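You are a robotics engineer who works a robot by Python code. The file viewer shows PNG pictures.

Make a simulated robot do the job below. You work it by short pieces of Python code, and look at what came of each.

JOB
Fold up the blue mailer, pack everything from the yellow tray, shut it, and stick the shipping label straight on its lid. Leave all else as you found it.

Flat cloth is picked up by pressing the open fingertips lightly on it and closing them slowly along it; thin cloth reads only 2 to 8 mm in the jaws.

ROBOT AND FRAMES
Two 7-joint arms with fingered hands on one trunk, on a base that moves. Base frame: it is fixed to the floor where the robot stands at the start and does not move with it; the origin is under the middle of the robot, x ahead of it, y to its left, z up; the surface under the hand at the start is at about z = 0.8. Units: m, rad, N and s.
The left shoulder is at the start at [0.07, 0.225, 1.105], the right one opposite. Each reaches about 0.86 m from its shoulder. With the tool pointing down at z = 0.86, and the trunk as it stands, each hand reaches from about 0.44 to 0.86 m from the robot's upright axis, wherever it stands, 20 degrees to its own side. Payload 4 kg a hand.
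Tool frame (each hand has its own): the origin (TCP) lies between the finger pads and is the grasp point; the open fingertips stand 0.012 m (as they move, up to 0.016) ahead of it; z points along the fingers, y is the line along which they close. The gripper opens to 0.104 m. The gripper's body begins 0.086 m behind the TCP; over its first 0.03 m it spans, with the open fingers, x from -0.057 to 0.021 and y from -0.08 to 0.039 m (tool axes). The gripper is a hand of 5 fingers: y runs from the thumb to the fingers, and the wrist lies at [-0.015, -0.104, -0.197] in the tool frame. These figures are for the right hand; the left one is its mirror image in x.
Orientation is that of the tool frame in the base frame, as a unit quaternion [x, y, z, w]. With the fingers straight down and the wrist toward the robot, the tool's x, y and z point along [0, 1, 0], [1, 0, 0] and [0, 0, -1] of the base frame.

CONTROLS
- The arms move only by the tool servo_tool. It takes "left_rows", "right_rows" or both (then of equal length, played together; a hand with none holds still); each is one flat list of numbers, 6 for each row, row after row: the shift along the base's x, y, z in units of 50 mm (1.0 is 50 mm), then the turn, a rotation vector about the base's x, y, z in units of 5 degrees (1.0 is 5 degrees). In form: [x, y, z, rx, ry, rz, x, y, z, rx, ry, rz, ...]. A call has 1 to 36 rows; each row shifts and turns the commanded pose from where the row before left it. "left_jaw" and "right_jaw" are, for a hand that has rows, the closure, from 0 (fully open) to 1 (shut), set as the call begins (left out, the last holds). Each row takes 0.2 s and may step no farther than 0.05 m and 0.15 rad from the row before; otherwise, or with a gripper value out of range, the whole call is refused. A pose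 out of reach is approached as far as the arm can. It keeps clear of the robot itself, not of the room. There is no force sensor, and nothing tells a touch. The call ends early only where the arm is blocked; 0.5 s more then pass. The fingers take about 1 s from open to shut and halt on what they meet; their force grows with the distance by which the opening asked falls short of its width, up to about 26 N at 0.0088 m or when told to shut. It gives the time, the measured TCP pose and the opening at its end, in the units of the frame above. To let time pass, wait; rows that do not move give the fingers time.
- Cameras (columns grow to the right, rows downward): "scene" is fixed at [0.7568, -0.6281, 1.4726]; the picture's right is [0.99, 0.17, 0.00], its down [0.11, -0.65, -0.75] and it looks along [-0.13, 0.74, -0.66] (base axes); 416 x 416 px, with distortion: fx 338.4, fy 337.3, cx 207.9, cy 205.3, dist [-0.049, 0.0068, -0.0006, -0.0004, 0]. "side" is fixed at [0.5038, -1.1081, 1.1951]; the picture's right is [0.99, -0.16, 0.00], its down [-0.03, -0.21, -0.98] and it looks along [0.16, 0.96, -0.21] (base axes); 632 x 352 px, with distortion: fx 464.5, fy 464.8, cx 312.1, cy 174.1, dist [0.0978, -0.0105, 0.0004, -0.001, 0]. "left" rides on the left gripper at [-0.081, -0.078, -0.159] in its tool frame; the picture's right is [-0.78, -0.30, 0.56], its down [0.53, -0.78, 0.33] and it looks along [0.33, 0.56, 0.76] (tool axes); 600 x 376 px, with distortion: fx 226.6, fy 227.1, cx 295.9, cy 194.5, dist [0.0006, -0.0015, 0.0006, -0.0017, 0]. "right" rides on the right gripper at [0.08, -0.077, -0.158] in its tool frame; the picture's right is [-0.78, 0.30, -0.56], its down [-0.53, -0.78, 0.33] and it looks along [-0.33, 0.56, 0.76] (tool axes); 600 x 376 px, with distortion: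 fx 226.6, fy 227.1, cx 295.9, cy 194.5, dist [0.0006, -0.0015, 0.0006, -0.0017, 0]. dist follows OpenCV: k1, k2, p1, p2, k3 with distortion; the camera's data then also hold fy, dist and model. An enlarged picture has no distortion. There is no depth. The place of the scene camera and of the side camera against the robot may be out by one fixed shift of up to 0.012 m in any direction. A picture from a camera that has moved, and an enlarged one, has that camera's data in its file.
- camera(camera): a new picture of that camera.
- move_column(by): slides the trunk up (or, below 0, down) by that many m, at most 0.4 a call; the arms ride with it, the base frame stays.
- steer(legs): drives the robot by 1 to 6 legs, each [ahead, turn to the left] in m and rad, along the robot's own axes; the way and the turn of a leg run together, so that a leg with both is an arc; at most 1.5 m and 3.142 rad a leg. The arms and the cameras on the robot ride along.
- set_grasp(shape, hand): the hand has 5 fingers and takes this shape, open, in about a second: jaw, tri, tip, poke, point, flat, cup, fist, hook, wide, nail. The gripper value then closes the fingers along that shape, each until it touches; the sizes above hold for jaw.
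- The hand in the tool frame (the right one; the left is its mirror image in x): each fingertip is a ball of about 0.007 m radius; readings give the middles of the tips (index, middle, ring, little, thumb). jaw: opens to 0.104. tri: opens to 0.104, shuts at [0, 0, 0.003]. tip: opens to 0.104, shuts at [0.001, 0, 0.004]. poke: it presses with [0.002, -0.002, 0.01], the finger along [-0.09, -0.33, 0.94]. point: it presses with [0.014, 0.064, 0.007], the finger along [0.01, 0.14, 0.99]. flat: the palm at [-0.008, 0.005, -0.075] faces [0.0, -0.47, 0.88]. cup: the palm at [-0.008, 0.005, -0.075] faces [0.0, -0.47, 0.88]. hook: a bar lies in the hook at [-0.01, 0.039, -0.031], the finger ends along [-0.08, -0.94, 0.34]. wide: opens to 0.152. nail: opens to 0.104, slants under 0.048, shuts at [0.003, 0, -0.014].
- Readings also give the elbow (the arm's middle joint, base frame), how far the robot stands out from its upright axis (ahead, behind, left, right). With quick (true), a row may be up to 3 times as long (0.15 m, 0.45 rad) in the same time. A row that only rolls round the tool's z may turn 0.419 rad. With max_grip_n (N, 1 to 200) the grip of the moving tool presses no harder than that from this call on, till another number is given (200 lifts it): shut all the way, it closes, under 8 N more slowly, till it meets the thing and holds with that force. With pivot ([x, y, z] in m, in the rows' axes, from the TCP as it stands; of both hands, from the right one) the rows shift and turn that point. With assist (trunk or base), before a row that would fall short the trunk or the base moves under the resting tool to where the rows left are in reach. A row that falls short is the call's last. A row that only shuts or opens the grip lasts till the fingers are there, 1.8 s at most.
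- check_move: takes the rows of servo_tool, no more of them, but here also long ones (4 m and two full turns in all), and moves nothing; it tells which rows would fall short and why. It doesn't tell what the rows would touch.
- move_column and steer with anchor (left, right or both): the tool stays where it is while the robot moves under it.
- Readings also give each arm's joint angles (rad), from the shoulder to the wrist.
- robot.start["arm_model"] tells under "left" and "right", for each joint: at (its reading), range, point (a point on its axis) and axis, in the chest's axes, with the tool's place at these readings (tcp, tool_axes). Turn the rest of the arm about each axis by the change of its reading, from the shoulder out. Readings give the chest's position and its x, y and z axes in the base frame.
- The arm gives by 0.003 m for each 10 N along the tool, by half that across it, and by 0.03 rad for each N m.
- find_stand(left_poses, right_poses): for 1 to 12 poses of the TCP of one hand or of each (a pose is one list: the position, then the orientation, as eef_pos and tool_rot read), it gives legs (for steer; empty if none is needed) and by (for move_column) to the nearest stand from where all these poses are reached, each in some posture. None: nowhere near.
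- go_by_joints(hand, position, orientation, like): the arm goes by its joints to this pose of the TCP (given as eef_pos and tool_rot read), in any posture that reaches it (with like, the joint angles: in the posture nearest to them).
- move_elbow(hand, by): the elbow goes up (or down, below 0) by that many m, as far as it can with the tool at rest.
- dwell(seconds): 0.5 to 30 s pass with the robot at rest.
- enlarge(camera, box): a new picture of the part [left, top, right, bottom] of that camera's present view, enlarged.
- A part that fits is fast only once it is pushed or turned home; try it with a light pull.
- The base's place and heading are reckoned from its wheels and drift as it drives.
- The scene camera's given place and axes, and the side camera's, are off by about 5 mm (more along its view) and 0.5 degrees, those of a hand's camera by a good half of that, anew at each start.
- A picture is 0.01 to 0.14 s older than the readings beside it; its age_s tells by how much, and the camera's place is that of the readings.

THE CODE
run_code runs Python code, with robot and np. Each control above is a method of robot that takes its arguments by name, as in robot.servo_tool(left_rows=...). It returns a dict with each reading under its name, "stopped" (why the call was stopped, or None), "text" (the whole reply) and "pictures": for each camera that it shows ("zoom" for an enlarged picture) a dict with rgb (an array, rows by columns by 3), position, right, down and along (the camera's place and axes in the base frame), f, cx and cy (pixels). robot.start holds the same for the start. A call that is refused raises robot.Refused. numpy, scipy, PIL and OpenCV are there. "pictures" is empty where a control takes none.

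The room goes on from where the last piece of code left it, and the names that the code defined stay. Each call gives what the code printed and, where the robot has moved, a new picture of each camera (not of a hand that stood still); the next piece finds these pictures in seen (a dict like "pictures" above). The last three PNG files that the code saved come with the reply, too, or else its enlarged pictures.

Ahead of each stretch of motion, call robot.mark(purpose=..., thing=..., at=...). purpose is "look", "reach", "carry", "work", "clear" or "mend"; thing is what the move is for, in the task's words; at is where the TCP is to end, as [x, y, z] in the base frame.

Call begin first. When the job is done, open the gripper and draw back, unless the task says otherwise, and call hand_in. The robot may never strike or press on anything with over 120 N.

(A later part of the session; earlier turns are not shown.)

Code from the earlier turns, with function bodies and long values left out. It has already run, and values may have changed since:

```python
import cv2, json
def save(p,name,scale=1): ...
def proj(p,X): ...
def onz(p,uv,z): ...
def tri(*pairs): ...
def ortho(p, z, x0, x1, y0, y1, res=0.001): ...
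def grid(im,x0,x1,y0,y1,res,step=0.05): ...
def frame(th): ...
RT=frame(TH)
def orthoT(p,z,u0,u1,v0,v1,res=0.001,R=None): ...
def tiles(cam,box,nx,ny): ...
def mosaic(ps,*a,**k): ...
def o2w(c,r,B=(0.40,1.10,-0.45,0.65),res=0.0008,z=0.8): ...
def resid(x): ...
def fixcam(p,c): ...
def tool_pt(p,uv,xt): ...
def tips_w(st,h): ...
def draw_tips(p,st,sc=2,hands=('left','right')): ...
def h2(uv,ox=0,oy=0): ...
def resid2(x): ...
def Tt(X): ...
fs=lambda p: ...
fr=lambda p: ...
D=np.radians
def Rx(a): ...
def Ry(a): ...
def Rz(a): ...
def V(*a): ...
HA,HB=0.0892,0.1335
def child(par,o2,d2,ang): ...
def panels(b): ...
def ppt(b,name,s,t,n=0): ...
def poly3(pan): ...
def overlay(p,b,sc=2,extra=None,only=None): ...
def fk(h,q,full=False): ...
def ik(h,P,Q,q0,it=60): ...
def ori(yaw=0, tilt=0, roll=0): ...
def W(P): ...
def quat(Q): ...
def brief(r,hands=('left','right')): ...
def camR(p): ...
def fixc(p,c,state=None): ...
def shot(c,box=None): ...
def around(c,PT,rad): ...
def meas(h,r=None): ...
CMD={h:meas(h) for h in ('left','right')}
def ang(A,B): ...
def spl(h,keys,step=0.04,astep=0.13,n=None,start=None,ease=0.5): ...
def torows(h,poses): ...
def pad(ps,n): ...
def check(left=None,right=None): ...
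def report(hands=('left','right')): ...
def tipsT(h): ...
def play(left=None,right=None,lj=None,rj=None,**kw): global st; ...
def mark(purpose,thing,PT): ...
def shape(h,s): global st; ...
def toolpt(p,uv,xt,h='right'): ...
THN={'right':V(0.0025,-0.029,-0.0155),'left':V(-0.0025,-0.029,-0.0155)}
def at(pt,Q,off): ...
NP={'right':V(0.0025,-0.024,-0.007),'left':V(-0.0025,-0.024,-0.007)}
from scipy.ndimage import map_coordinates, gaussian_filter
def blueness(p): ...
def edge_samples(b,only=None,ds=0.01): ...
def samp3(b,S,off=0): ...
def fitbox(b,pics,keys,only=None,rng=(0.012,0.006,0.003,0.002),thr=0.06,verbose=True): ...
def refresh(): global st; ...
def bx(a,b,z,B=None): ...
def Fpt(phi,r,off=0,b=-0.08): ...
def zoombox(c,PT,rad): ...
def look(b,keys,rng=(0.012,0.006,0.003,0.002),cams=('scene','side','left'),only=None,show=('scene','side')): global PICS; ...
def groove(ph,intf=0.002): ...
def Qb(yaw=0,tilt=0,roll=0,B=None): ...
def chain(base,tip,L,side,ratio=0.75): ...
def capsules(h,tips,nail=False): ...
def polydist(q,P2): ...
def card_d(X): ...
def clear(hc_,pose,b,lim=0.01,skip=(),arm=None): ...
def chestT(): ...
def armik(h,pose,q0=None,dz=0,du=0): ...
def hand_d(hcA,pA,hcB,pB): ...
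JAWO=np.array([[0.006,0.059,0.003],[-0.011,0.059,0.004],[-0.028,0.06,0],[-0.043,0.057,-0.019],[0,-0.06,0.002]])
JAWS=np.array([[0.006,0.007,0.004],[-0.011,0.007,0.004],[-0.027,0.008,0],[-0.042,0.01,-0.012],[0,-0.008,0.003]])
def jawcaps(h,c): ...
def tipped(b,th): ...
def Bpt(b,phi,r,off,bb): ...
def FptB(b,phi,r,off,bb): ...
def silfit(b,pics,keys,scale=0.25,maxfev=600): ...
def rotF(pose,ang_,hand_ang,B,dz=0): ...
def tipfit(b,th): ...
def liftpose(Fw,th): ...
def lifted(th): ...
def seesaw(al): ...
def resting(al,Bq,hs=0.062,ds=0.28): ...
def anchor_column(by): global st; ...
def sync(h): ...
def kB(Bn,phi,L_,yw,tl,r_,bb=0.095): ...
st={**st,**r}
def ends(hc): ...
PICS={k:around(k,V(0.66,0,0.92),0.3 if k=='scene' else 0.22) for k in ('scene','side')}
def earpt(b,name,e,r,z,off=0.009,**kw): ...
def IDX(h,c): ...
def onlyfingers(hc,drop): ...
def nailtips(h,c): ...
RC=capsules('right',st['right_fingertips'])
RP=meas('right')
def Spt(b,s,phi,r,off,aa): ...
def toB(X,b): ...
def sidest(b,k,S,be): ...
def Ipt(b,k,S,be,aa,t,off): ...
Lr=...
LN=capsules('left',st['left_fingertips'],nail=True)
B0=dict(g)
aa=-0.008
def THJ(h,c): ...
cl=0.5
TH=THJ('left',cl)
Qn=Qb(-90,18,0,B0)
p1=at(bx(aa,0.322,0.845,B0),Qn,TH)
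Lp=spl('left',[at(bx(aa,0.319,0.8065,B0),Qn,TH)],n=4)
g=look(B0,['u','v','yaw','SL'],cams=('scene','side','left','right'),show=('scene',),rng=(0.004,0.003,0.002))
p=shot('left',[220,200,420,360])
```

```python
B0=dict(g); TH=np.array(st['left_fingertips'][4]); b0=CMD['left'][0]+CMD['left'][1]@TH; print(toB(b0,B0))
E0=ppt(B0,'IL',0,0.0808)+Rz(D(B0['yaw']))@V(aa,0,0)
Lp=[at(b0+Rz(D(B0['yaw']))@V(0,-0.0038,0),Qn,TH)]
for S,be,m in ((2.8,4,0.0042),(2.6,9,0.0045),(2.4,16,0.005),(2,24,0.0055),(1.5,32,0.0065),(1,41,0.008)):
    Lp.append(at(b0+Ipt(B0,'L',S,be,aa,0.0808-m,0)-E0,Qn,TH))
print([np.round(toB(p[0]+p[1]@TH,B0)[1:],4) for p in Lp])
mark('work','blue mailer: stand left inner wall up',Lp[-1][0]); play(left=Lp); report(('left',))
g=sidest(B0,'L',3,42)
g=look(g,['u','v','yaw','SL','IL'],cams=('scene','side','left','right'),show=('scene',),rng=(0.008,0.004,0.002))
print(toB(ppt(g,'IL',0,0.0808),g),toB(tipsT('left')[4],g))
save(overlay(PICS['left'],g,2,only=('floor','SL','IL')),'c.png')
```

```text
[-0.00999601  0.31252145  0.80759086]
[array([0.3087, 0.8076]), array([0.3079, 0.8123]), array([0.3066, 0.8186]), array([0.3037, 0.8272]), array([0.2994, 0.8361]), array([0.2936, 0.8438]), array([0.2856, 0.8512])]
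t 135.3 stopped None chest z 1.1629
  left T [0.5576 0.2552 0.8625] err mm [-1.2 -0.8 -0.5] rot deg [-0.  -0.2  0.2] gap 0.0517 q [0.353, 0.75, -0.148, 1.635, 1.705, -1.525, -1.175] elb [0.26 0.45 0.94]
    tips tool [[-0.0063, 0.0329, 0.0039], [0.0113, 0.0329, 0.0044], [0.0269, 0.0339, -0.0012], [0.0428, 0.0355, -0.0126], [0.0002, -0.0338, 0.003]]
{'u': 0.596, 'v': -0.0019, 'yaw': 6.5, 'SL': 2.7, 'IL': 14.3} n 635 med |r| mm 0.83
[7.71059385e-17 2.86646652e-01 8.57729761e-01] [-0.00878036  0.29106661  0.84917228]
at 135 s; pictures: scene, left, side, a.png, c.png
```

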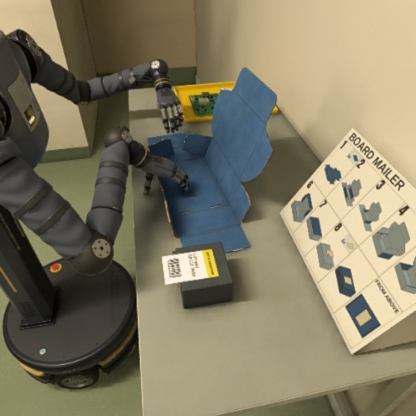

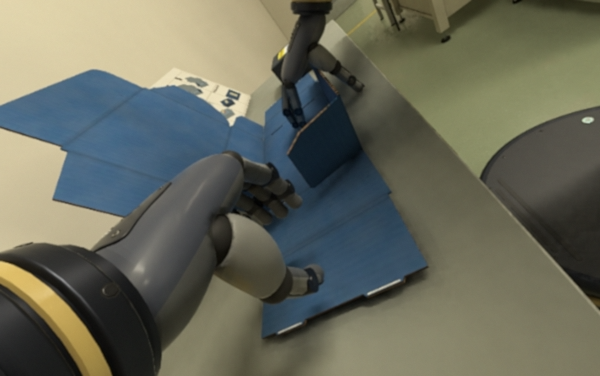

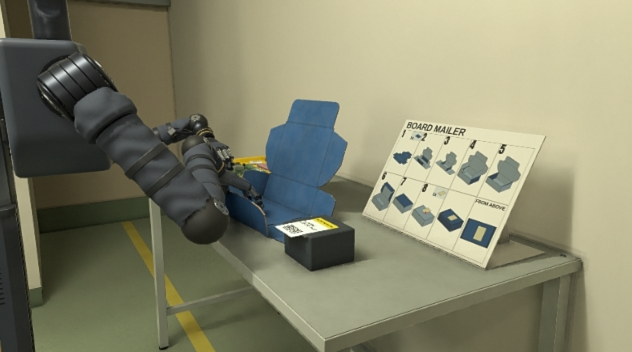

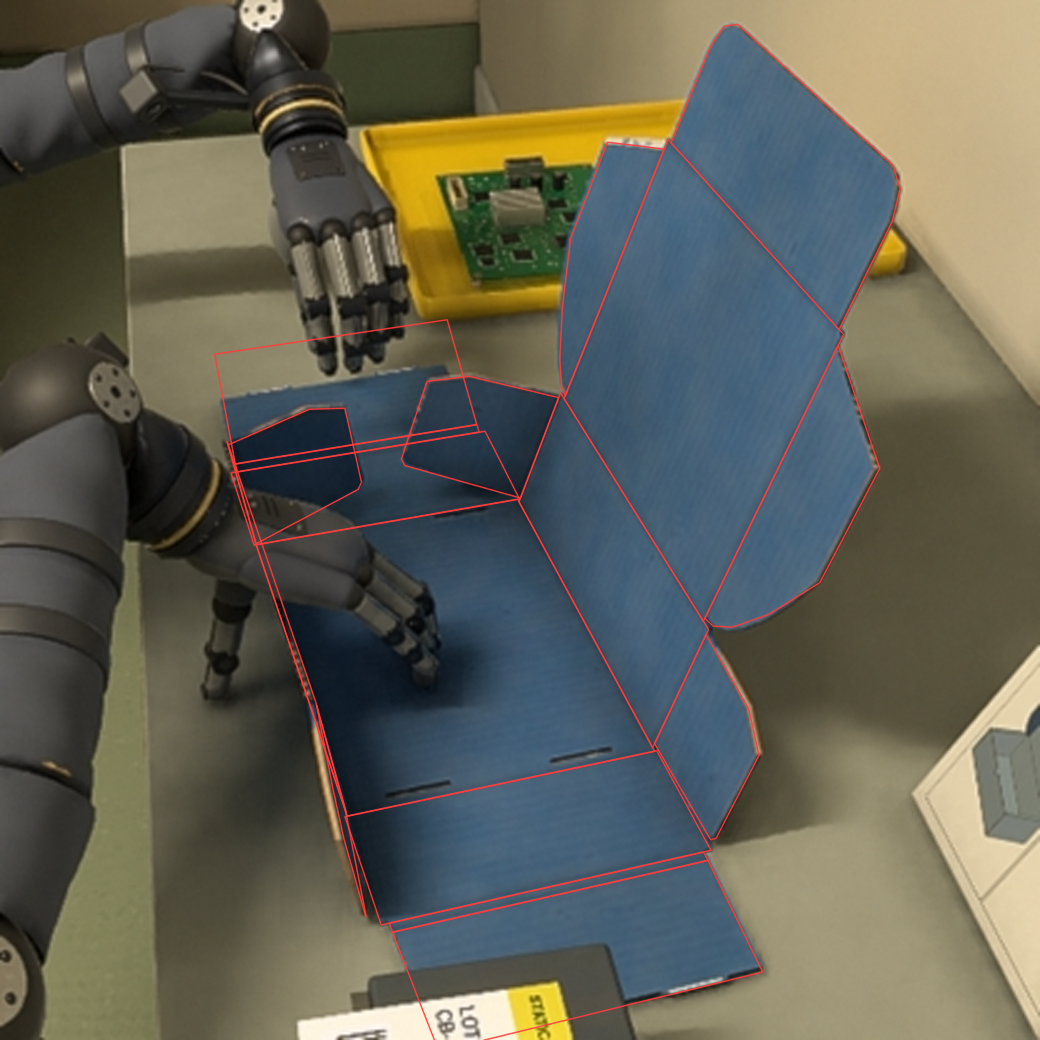

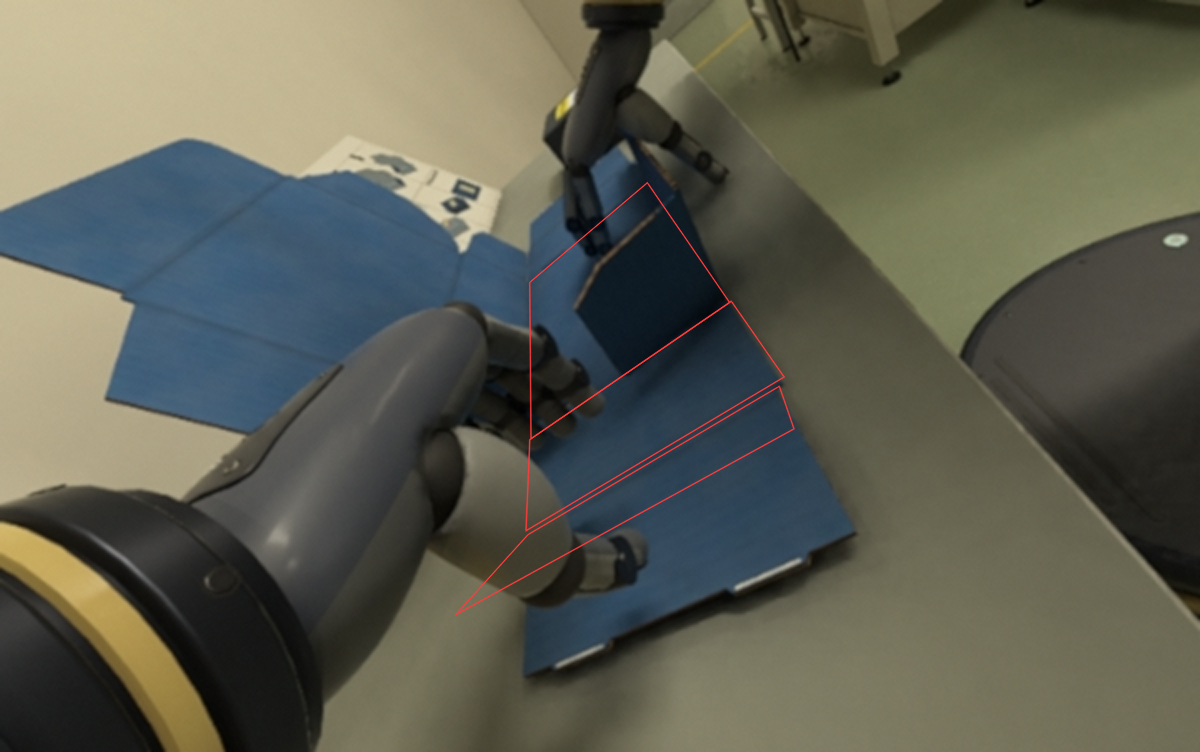

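```python
B0=dict(B0); aa=0.0
MID=lambda h,c=0: (JAWO[1]+(JAWS[1]-JAWO[1])*c)*(V(-1,1,1) if h=='left' else 1)
def kF(b_,z,t,c=0): return at(bx(aa,b_,z,B0),Qb(-90,t,0,B0),MID('left',c))
Lp=spl('left',[kF(0.305,0.845,8),kF(0.321,0.822,2),kF(0.318,0.8076,0)],step=0.03)
LO=jawcaps('left',0)
for p in Lp: print(np.round(p[0],3),clear(LO,p,B0,0.008))
Lq=[kF(0.3125,0.8076,0),kF(0.3078,0.8076,0)]+[kF(b_,z,t) for b_,z,t in ((0.3068,0.812,1),(0.3054,0.8182,3),(0.3025,0.8265,6),(0.298,0.835,9),(0.292,0.8425,12),(0.283,0.848,14))]
if check(left=Lp+Lq):
    mark('mend','blue mailer: left side wall edge',Lp[-1][0]); play(left=Lp,lj=0.0)
    print(toB(tipsT('left')[1],B0),st['left_fingertips'])
    mark('work','blue mailer: lift left side panel',Lq[-1][0]); play(left=Lq); report(('left',))
    g=sidest(B0,'L',4,45)
    g=look(g,['u','v','yaw','SL','IL'],cams=('scene','side','left','right'),show=('scene',),rng=(0.008,0.004,0.002))
    print(toB(ppt(g,'IL',0,0.0808),g),toB(tipsT('left')[1],g))
    save(overlay(PICS['left'],g,2,only=('floor','SL','IL')),'c.png')
```

```text
[0.555 0.28  0.862] []
[0.552 0.306 0.858] []
[0.548 0.331 0.852] []
[0.545 0.353 0.844] []
[0.543 0.372 0.83 ] []
[0.543 0.372 0.812] ['IL/mid2 4', 'IL/ring_f2 4', 'table/mid2 1', 'table/idx2 2']
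check(14 rows): every row is in reach
[-3.94792745e-04  3.18424660e-01  8.08288057e-01] [[-0.0058, 0.0579, 0.0023], [0.0105, 0.0586, 0.0036], [0.0269, 0.0597, 0.0005], [0.0431, 0.0538, -0.018], [0.0001, -0.0605, 0.0013]]
t 139.1 stopped None chest z 1.1627
  left T [0.5484 0.339  0.8393] err mm [1.3 2.8 1.7] rot deg [-0.2 -0.2  0.2] gap 0.0971 q [0.309, 0.848, -0.087, 1.487, 1.737, -1.604, -1.358] elb [0.24 0.47 0.96]
    tips tool [[-0.0058, 0.0579, 0.0023], [0.0106, 0.0579, 0.0045], [0.0269, 0.0597, 0.0005], [0.0424, 0.056, -0.0176], [0.0001, -0.0605, 0.0013]]
{'u': 0.5969, 'v': -0.0019, 'yaw': 6.4, 'SL': -0.1, 'IL': 20.9} n 707 med |r| mm 0.98
[-6.84774355e-17  2.81919756e-01  8.59288102e-01] [3.66879692e-04 2.86986153e-01 8.49203491e-01]
at 139 s; pictures: scene, left, side, a.png, c.png
```

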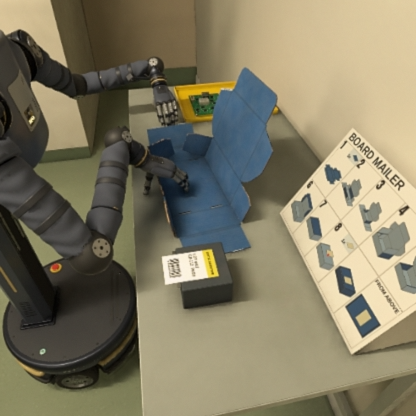

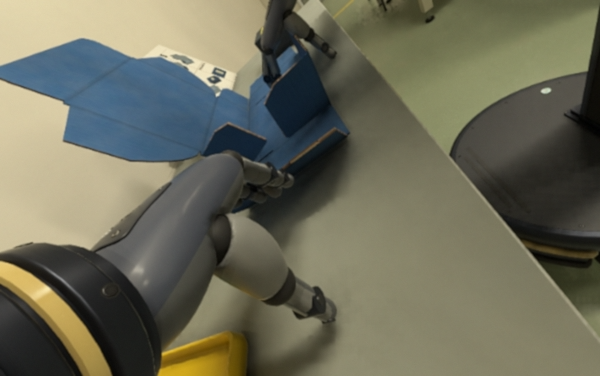

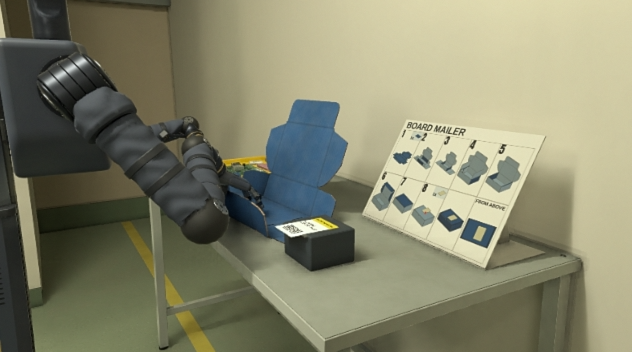

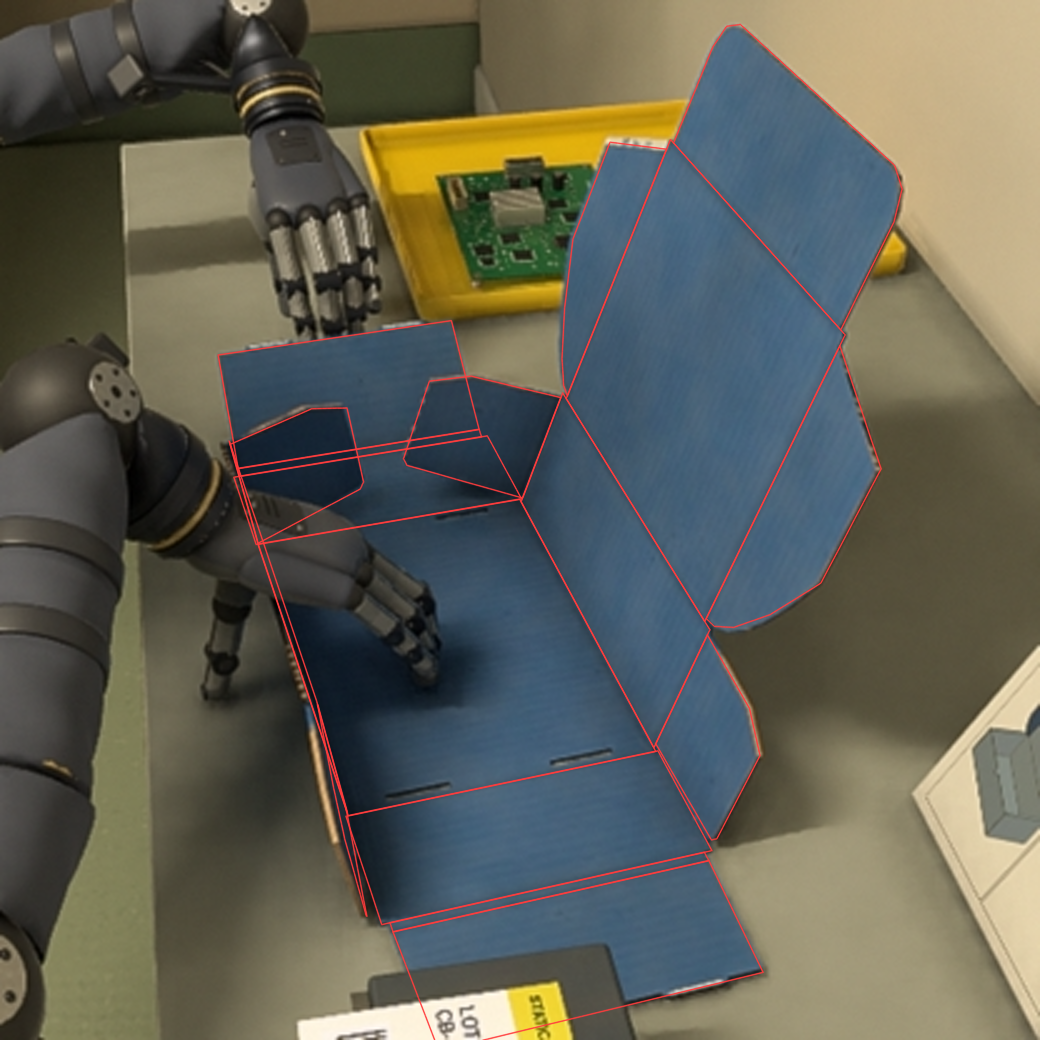

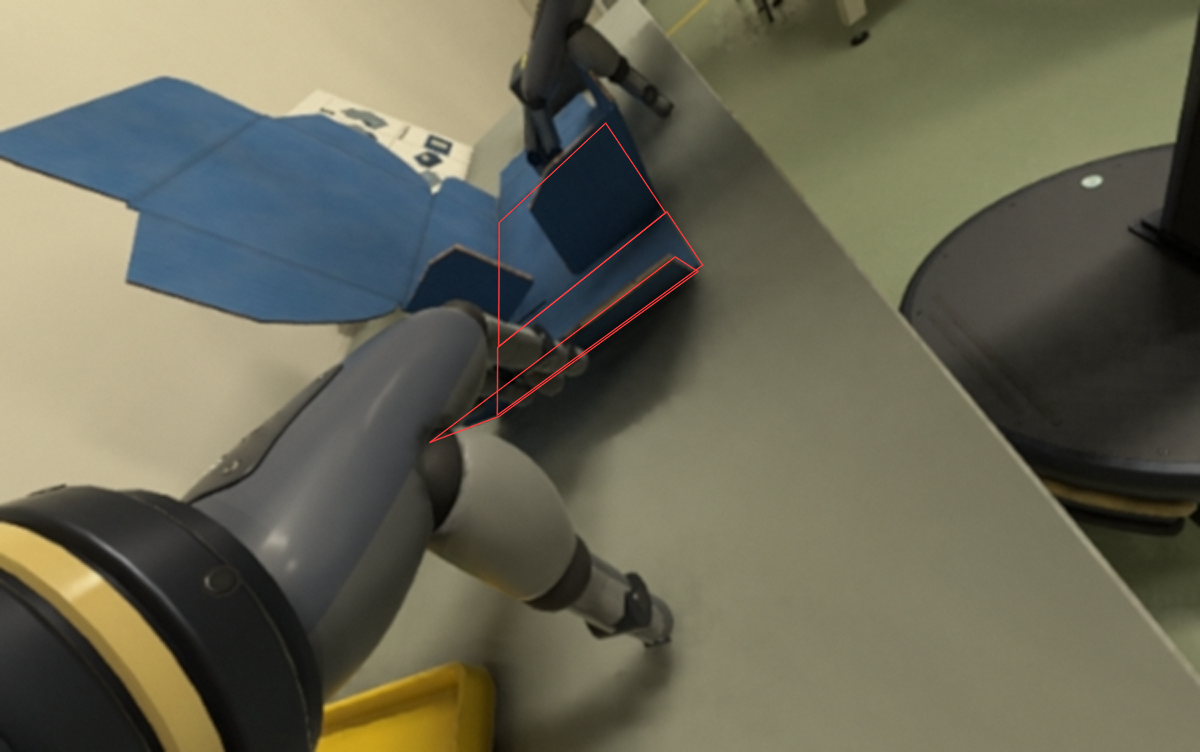

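```python
B0=dict(g)
c=tipsT('left')[1]
save(around('left',c,0.045),'a.png',1.5); save(around('scene',c,0.06),'b.png',2); save(around('side',c,0.06),'c.png',1.5)
print(clear(capsules('left',st['left_fingertips']),meas('left'),B0,0.006))
r=robot.check_move(left_rows=[0,0,0,0,0,0]); print(r['text'][:400])
```

```text
['IL/mid2 -4', 'IL/ring_f2 -3']
every row is in reach
left fingertips at the last pose, as now bent (base frame): [[0.412, 0.455, 0.849], [0.429, 0.459, 0.849], [0.441, 0.471, 0.852], [0.452, 0.484, 0.87], [0.364, 0.561, 0.823]]
at 140 s; pictures: scene, side, a.png, b.png, c.png
```

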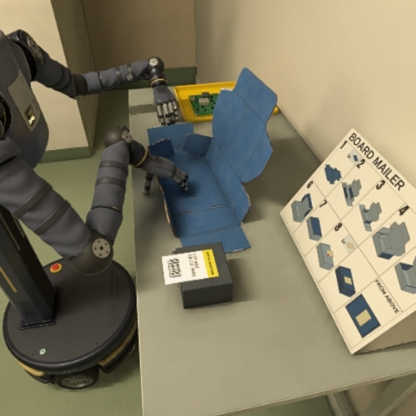

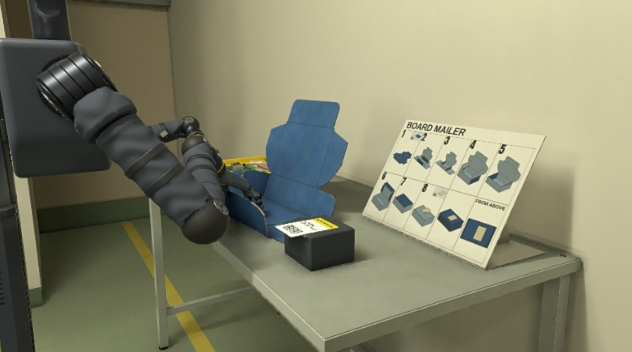

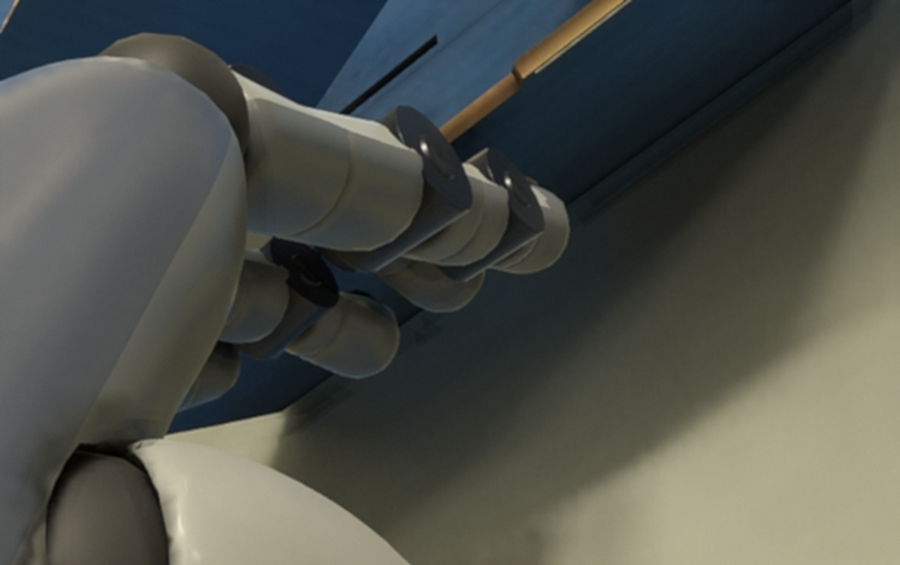

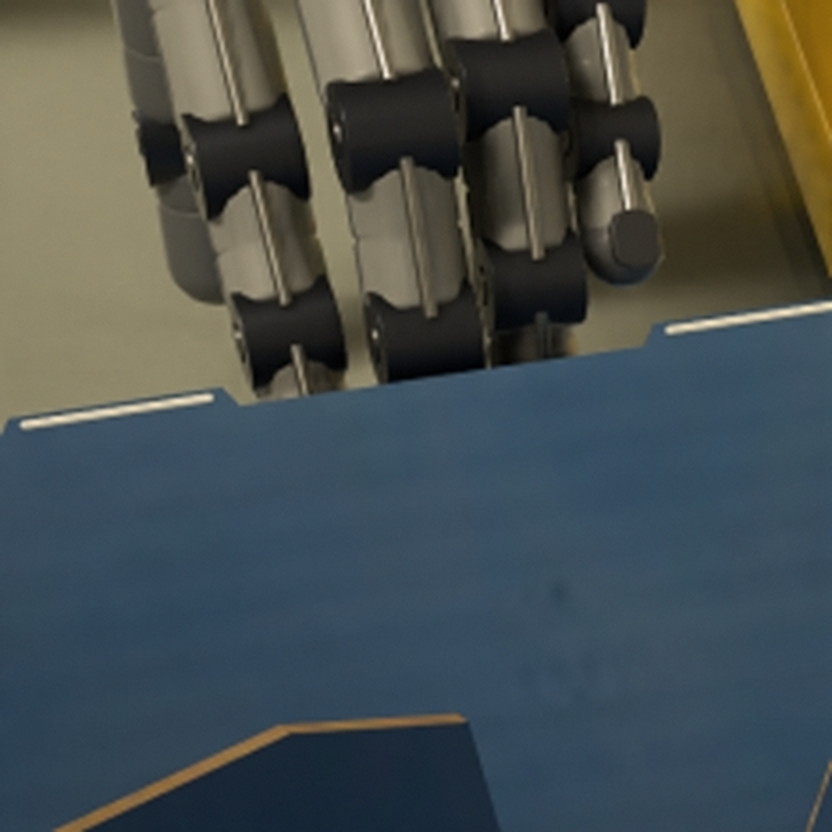

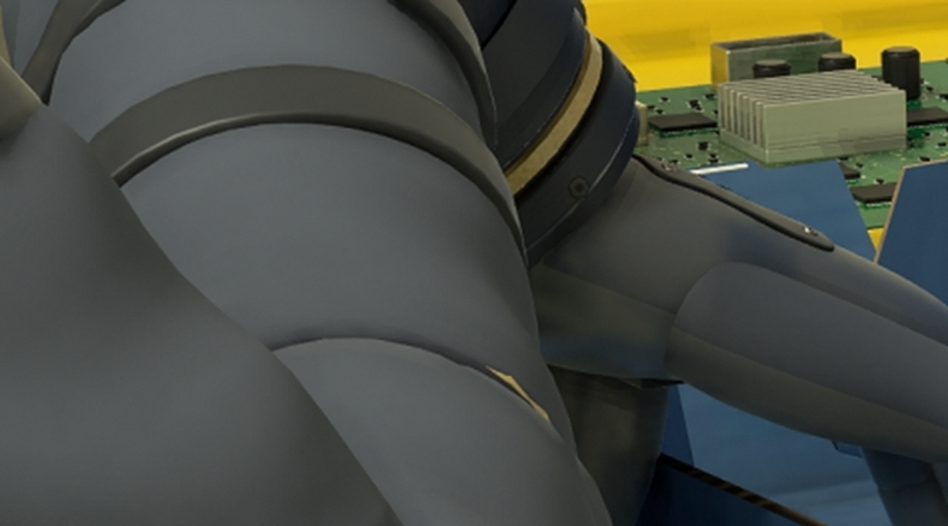

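```python
def kI(S,be,t,tl,off=0.0085,c=0,b=None): return at(Ipt(b or B0,'L',S,be,aa,t,off),Qb(-90,tl,0,b or B0),MID('left',c))
(o,e1,e2,n),_=panels(B0)['IL']; x=CMD['left'][0]+CMD['left'][1]@MID('left'); print((x-o)@e2,(x-o)@n)
prm=((0,52,0.074,14),(0,62,0.068,14),(0,67,0.05,12),(0,71,0.028,7),(0,74,0.0065,0))
ks=[kI(*a,off=0.0095) for a in prm]
for a,p in zip(prm,ks): print(np.round(toB(p[0]+p[1]@MID('left'),B0),4),clear(LO,p,sidest(B0,'L',a[0],a[1]),0.004))
mark('work','blue mailer: get under left outer wall',ks[-1][0]); play(left=spl('left',ks,step=0.014)); report(('left',))
g=sidest(B0,'L',0,76)
g=look(g,['u','v','yaw','SL','IL'],cams=('scene','side','left','right'),show=('scene',),rng=(0.008,0.004,0.002))
print(toB(ppt(g,'IL',0,0.0),g),toB(tipsT('left')[1],g)); print(clear(capsules('left',st['left_fingertips']),meas('left'),g,0.006))
save(overlay(PICS['left'],g,2,only=('floor','SL','IL')),'c.png')
```

```text
0.07407838215928765 -0.009175845576054468
[-0.      0.276   0.8569] ['IL/mid2 -6', 'IL/ring_f2 -4']
[-0.      0.263   0.8605] ['IL/mid2 -7', 'IL/mid1 -4']
[-0.      0.2508  0.8475] ['IL/mid1 -9', 'IL/mid2 -8']
[-0.      0.2405  0.8287] ['IL/mid0 -9', 'IL/mid1 -8']
[-0.      0.2332  0.8091] ['bL/mid2 3', 'bL/idx2 3', 'IL/ring_f0 -10', 'IL/mid0 -10', 'table/mid2 2', 'table/idx2 3']
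t 141.3 stopped None chest z 1.1627
  left T [0.5527 0.2882 0.8141] err mm [-1.   0.9  1. ] rot deg [-0.4 -0.2  0.3] gap 0.098 q [0.382, 0.798, -0.283, 1.656, 1.463, -1.532, -1.134] elb [0.26 0.46 0.95]
    tips tool [[-0.0062, 0.0585, 0.0038], [0.0115, 0.0582, 0.0041], [0.0274, 0.0595, 0.0002], [0.0434, 0.0563, -0.0184], [0.0001, -0.0605, 0.0013]]
{'u': 0.5969, 'v': -0.0024, 'yaw': 6.3, 'SL': 3.9, 'IL': 45.0} n 552 med |r| mm 0.84
[4.07642115e-17 2.21726769e-01 8.11519614e-01] [-2.27883567e-04  2.35499379e-01  8.10423005e-01]
['bL/mid2 4', 'bL/ring_f2 4', 'IL/mid1 -4', 'IL/mid0 -3', 'table/mid2 3', 'table/idx2 4']
at 141 s; pictures: scene, left, side, a.png, c.png
```

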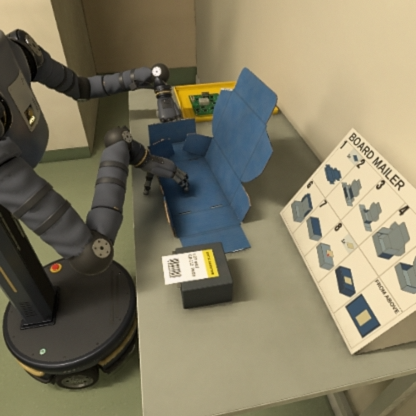

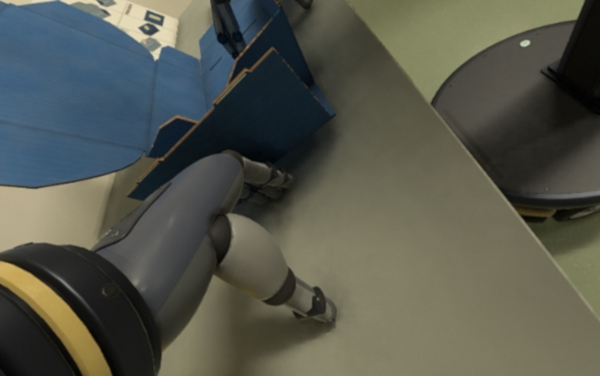

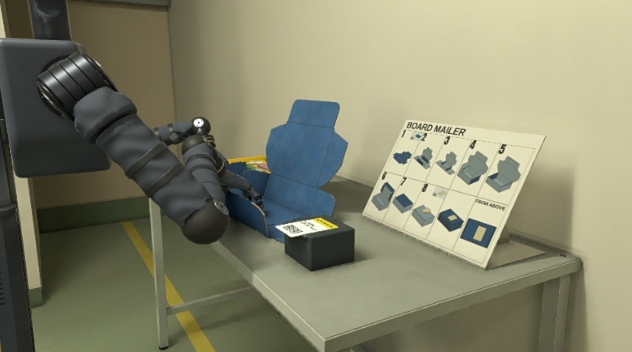

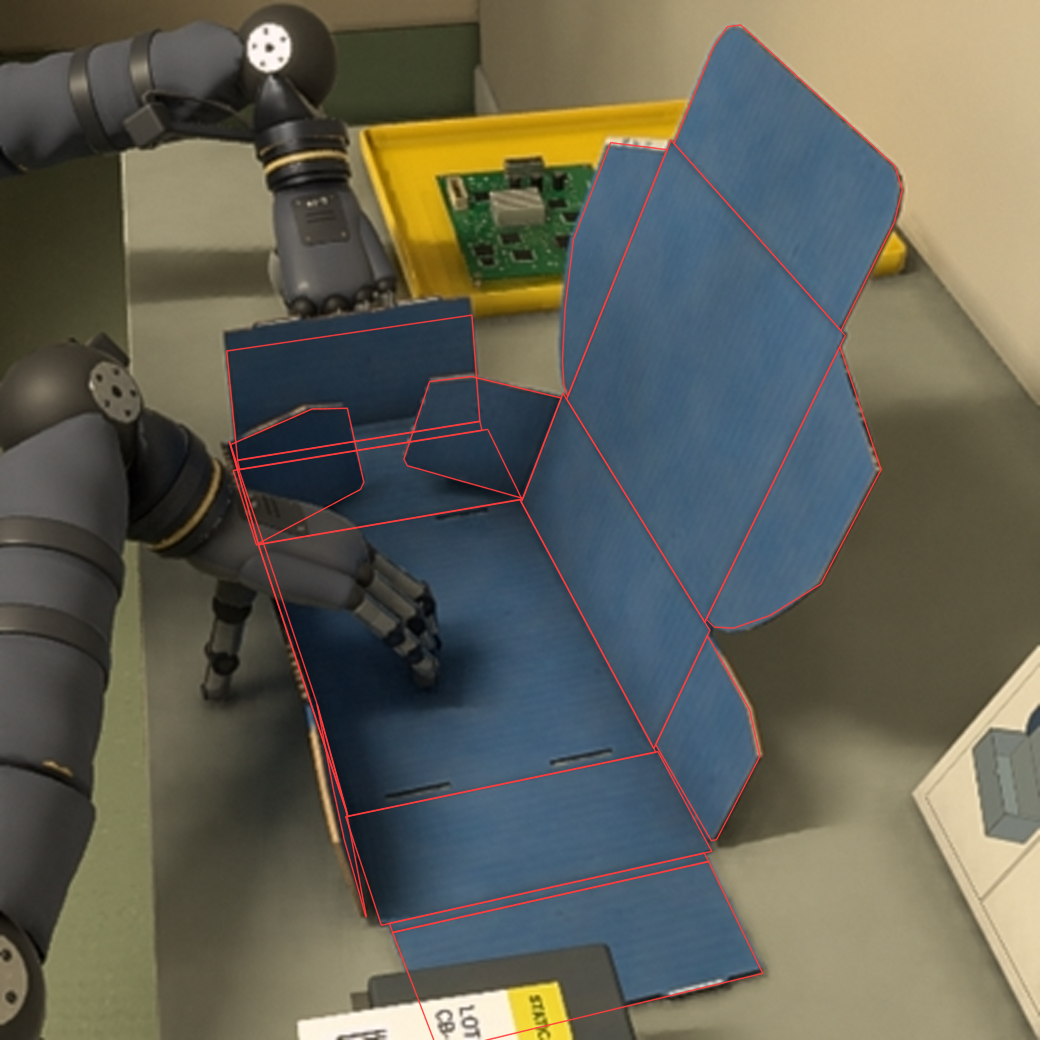

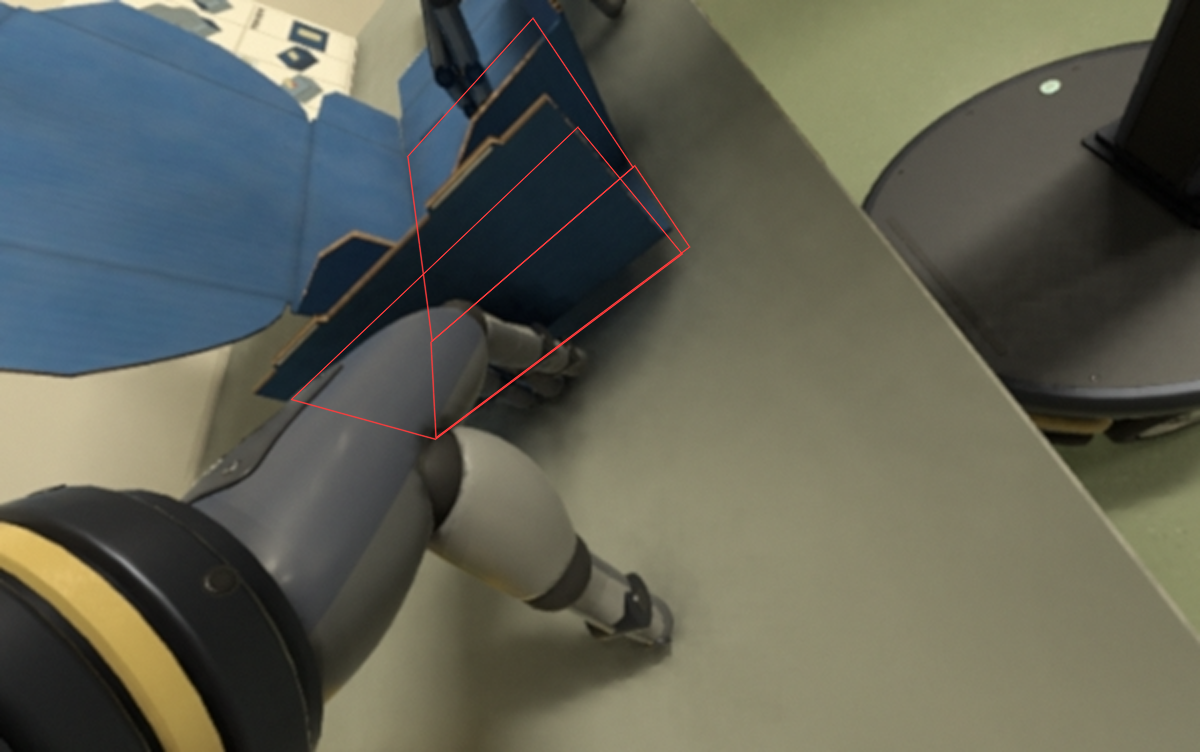

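```python
def fitside(g,k,S0,be0,rS=14,rb=25,cams=('scene','left'),verbose=True):
    # coarse search on edge strength of the inner wall's outline, then edge fit
    best=[]
    G={c:(lambda bl:np.hypot(*np.gradient(cv2.GaussianBlur(bl,(0,0),1.2))))(blueness(PICS[c]).astype(np.float32)) for c in cams}
    for S in np.arange(S0-rS,S0+rS+.1,1.5):
        for be in np.arange(be0-rb,be0+rb+.1,2):
            c_=sidest(g,k,S,be); X=poly3(panels(c_)['I'+k]); s=np.linspace(0,1,14)[:,None]
            Y=np.vstack([X[1]+(X[2]-X[1])*s,X[2]+(X[3]-X[2])*s,X[3]+(X[0]-X[3])*s])@RT.T; sc=0
            for c in cams:
                uv=np.nan_to_num(proj(PICS[c],Y),nan=-10); sc+=np.minimum(map_coordinates(G[c],[uv[:,1],uv[:,0]],order=1),0.03).mean()
            best.append((sc,S,be))
    best.sort(reverse=True)
    if verbose: print([tuple(np.round(b,4)) for b in best[:3]])
    return sidest(g,k,best[0][1],best[0][2])
g=fitside(g,'L',12,85)
g=look(g,['u','v','yaw','SL','IL'],cams=('scene','side','left','right'),show=('scene',),rng=(0.004,0.002))
print(g['SL'],g['bL']+g['IL'],toB(ppt(g,'SL',0,0.0835),g),toB(ppt(g,'IL',0,0.0),g),toB(tipsT('left')[1],g)); print(clear(capsules('left',st['left_fingertips']),meas('left'),g,0.006))
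save(overlay(PICS['left'],g,2,only=('floor','SL','IL')),'c.png')
```

```text
[(np.float64(0.0464), np.float64(11.5), np.float64(76.0)), (np.float64(0.046), np.float64(11.5), np.float64(74.0)), (np.float64(0.0458), np.float64(13.0), np.float64(70.0))]
{'u': 0.597, 'v': -0.0024, 'yaw': 6.3, 'SL': 13.0, 'IL': 33.4} n 604 med |r| mm 0.86
12.961311363452378 71.39088262787037 [-3.49760318e-17  2.14872565e-01  8.20228471e-01] [-6.57778905e-17  2.19029542e-01  8.25354829e-01] [-3.13349902e-04  2.35499890e-01  8.10423005e-01]
['bL/mid1 1', 'bL/mid2 2', 'IL/mid0 -1', 'IL/mid1 -0', 'table/mid2 3', 'table/idx2 4']
at 141 s; pictures: a.png, c.png
```

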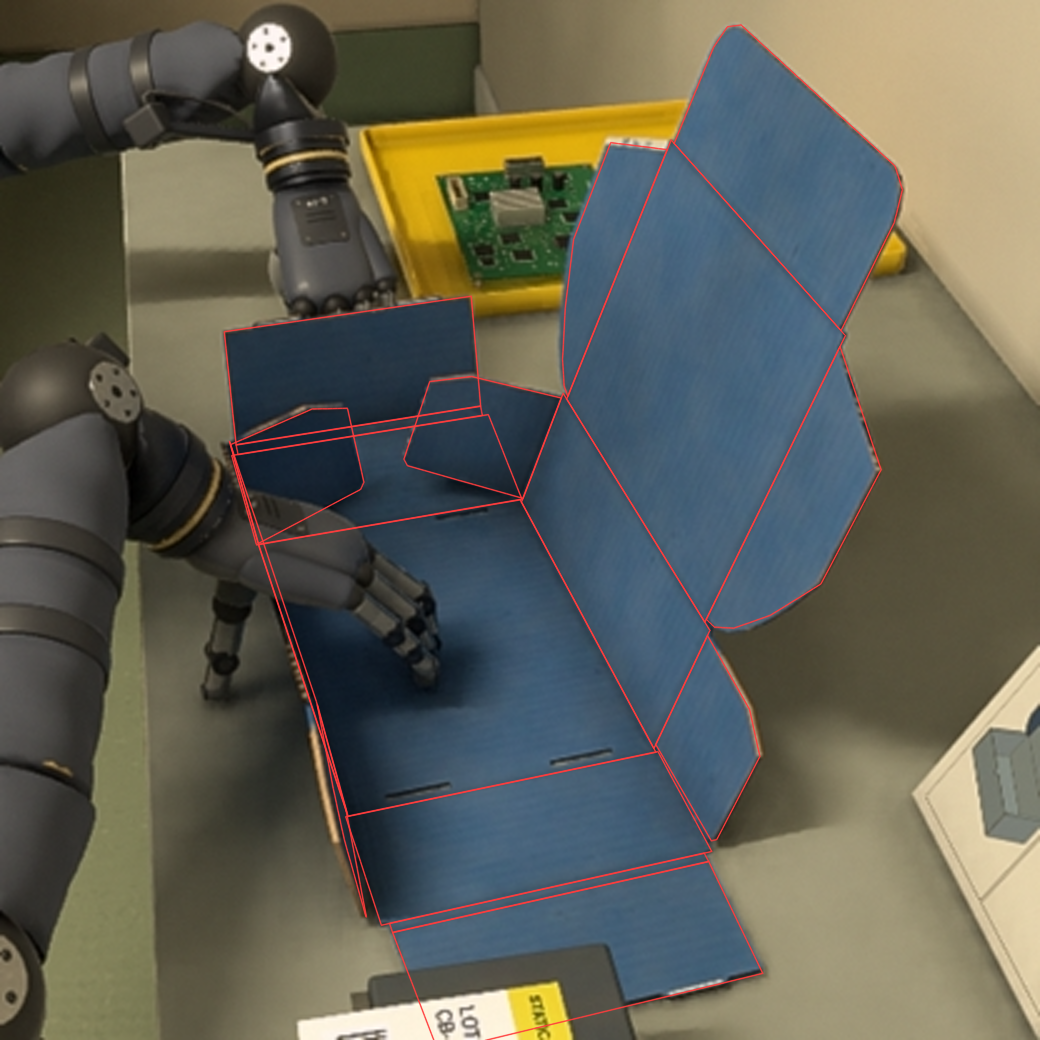

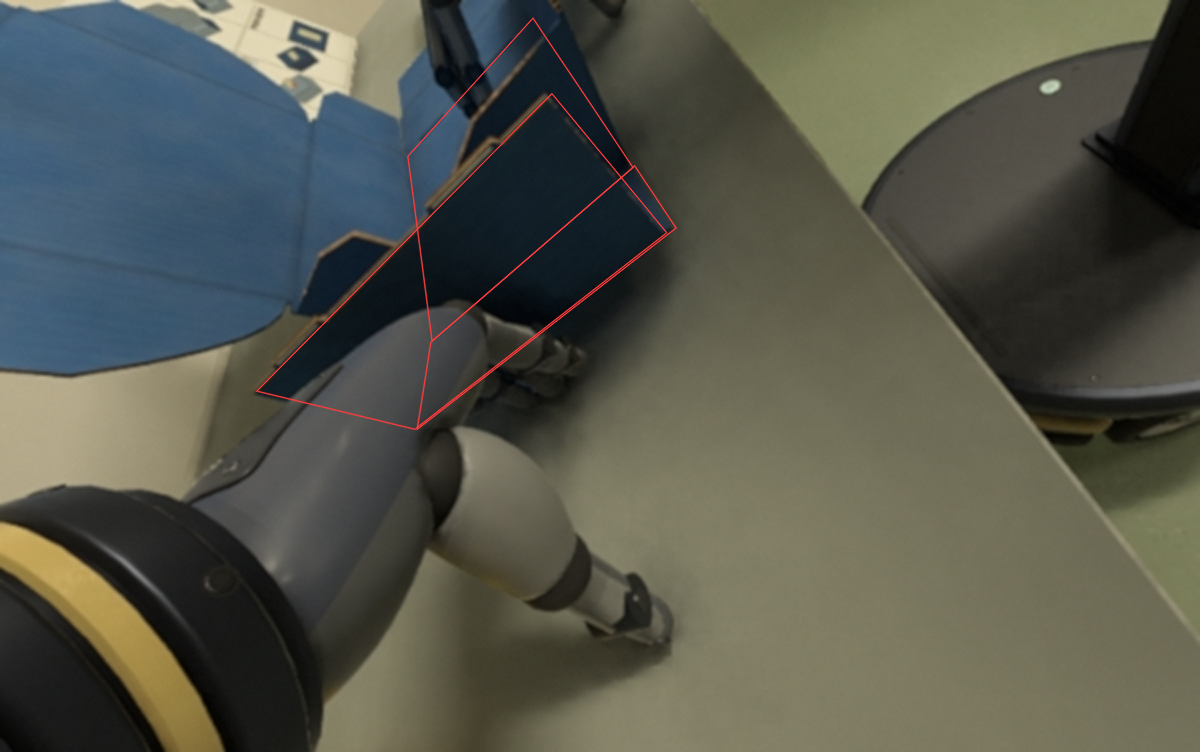

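```python
B0=dict(g); ea=Rz(D(B0['yaw']))@V(1,0,0); eb=Rz(D(B0['yaw']))@V(0,1,0)
C0=ppt(B0,'IL',0,0.0)+aa*ea; P,Q=CMD['left']; Cn=Q.T@(C0-P); print(Cn)
hinge=bx(aa,HB,0.8015,B0); d=C0-hinge; R0=np.hypot(d@eb,d[2]); f0=np.degrees(np.arctan2(d[2],d@eb))-B0['SL']; print(R0,f0)
prm=((14,0.0025,1),(20,0.0035,4),(28,0.0045,9),(40,0.006,16),(55,0.008,22),(72,0.011,25),(88,0.013,25))
ks=[]
for S,m,tl in prm:
    ff=f0*(1-(S-13)/75); p=at(Spt(B0,1,S+ff,R0-m,0,aa),Qb(-90,tl,0,B0),Cn); ks.append(p)
    print(S,np.round(toB(p[0]+p[1]@MID('left'),B0),4),clear(LO,p,sidest(B0,'L',S,65-S*0.4),0.005,skip=('eFL','eBL')),hand_d(LO,p,RC,RP))
Lp=spl('left',ks,step=0.013)
if check(left=Lp):
    mark('work','blue mailer: raise left outer wall',ks[-1][0]); play(left=Lp); report(('left',))
    g=sidest(B0,'L',88,35); g.update(eFL=90,eBL=90)
    g=look(g,['F','B','L'],cams=('scene','side','left','right'),show=(),rng=(0.008,0.004),only=('F','B','L','T','dR','eFR','eBR'))
    g=fitside(g,'L',84,40,rb=30,cams=('scene','left','right'))
    g=look(g,['u','v','yaw','SL','IL','F','B','eFL','eBL'],cams=('scene','side','left','right'),show=('scene',),rng=(0.004,0.002))
    save(overlay(PICS['left'],g,2,only=('floor','SL','IL')),'b.png'); save(overlay(PICS['right'],g,2,only=('eFL','eBL','SL','IL')),'c.png')
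```

```text
[ 0.01123817  0.07363767 -0.0122532 ]
0.08879389310434209 2.6228722864301393
14 [-2.000e-04  2.306e-01  8.096e-01] ['SL/mid1 3', 'SL/mid2 3', 'bL/mid1 -4', 'bL/mid2 -3', 'IL/mid0 -9', 'IL/mid1 -9', 'table/th2 2', 'table/mid2 3'] mid1/idx0 214
20 [-2.000e-04  2.258e-01  8.167e-01] ['SL/mid1 2', 'SL/mid2 2', 'bL/mid1 -5', 'bL/mid2 -4', 'IL/mid0 -8', 'IL/mid1 -7', 'table/th2 3'] mid1/idx0 209
28 [-2.000e-04  2.183e-01  8.254e-01] ['SL/mid1 -0', 'SL/mid2 -0', 'bL/mid1 -6', 'bL/mid2 -5', 'IL/mid1 -6', 'IL/mid2 -5', 'table/th2 1'] mid1/idx0 203
40 [-2.000e-04  2.049e-01  8.369e-01] ['SL/mid1 -2', 'SL/mid2 -1', 'bL/mid1 -5', 'bL/mid2 -4', 'IL/mid1 -5', 'IL/mid2 -4', 'table/th2 -1'] mid1/idx0 193
55 [-2.00e-04  1.86e-01  8.48e-01] ['SL/mid1 -4', 'SL/mid2 -3', 'bL/mid1 -4', 'bL/mid2 -3', 'IL/mid1 -2', 'IL/mid2 -0', 'table/th2 -2'] idx2/idx0 174
72 [-2.000e-04  1.632e-01  8.548e-01] ['SL/mid1 -2', 'SL/mid2 -1', 'bL/mid1 -1', 'bL/mid2 -0', 'IL/mid1 2', 'IL/mid2 5', 'table/th2 -1'] idx2/idx0 151
88 [-2.000e-04  1.425e-01  8.563e-01] ['SL/mid2 -1', 'SL/idx2 -1', 'bL/mid1 2', 'bL/mid2 3', 'table/th2 0'] idx2/idx0 130
check(9 rows): every row is in reach
t 143.6 stopped None chest z 1.1628
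  left T [0.5625 0.1924 0.8346] err mm [-1.6 -0.5 -0.4] rot deg [0.3 0.  0.2] gap 0.0983 q [0.323, 0.618, -0.195, 1.611, 1.682, -1.431, -1.216] elb [0.26 0.41 0.91]
    tips tool [[-0.0065, 0.0579, 0.0031], [0.0116, 0.058, 0.0032], [0.0274, 0.0595, 0.0002], [0.0434, 0.0563, -0.0184], [0.0, -0.0578, 0.0023]]
{'F': 80.2, 'B': 66.7, 'L': -0.5} n 324 med |r| mm 0.86
[(np.float64(0.0514), np.float64(89.5), np.float64(28.0)), (np.float64(0.051), np.float64(88.0), np.float64(30.0)), (np.float64(0.0497), np.float64(89.5), np.float64(30.0))]
{'u': 0.5963, 'v': -0.0019, 'yaw': 6.3, 'SL': 89.4, 'IL': 14.2, 'F': 80.6, 'B': 66.4, 'eFL': 90.6, 'eBL': 92.3} n 684 med |r| mm 0.75
at 144 s; pictures: scene, left, side, a.png, b.png, c.png
```

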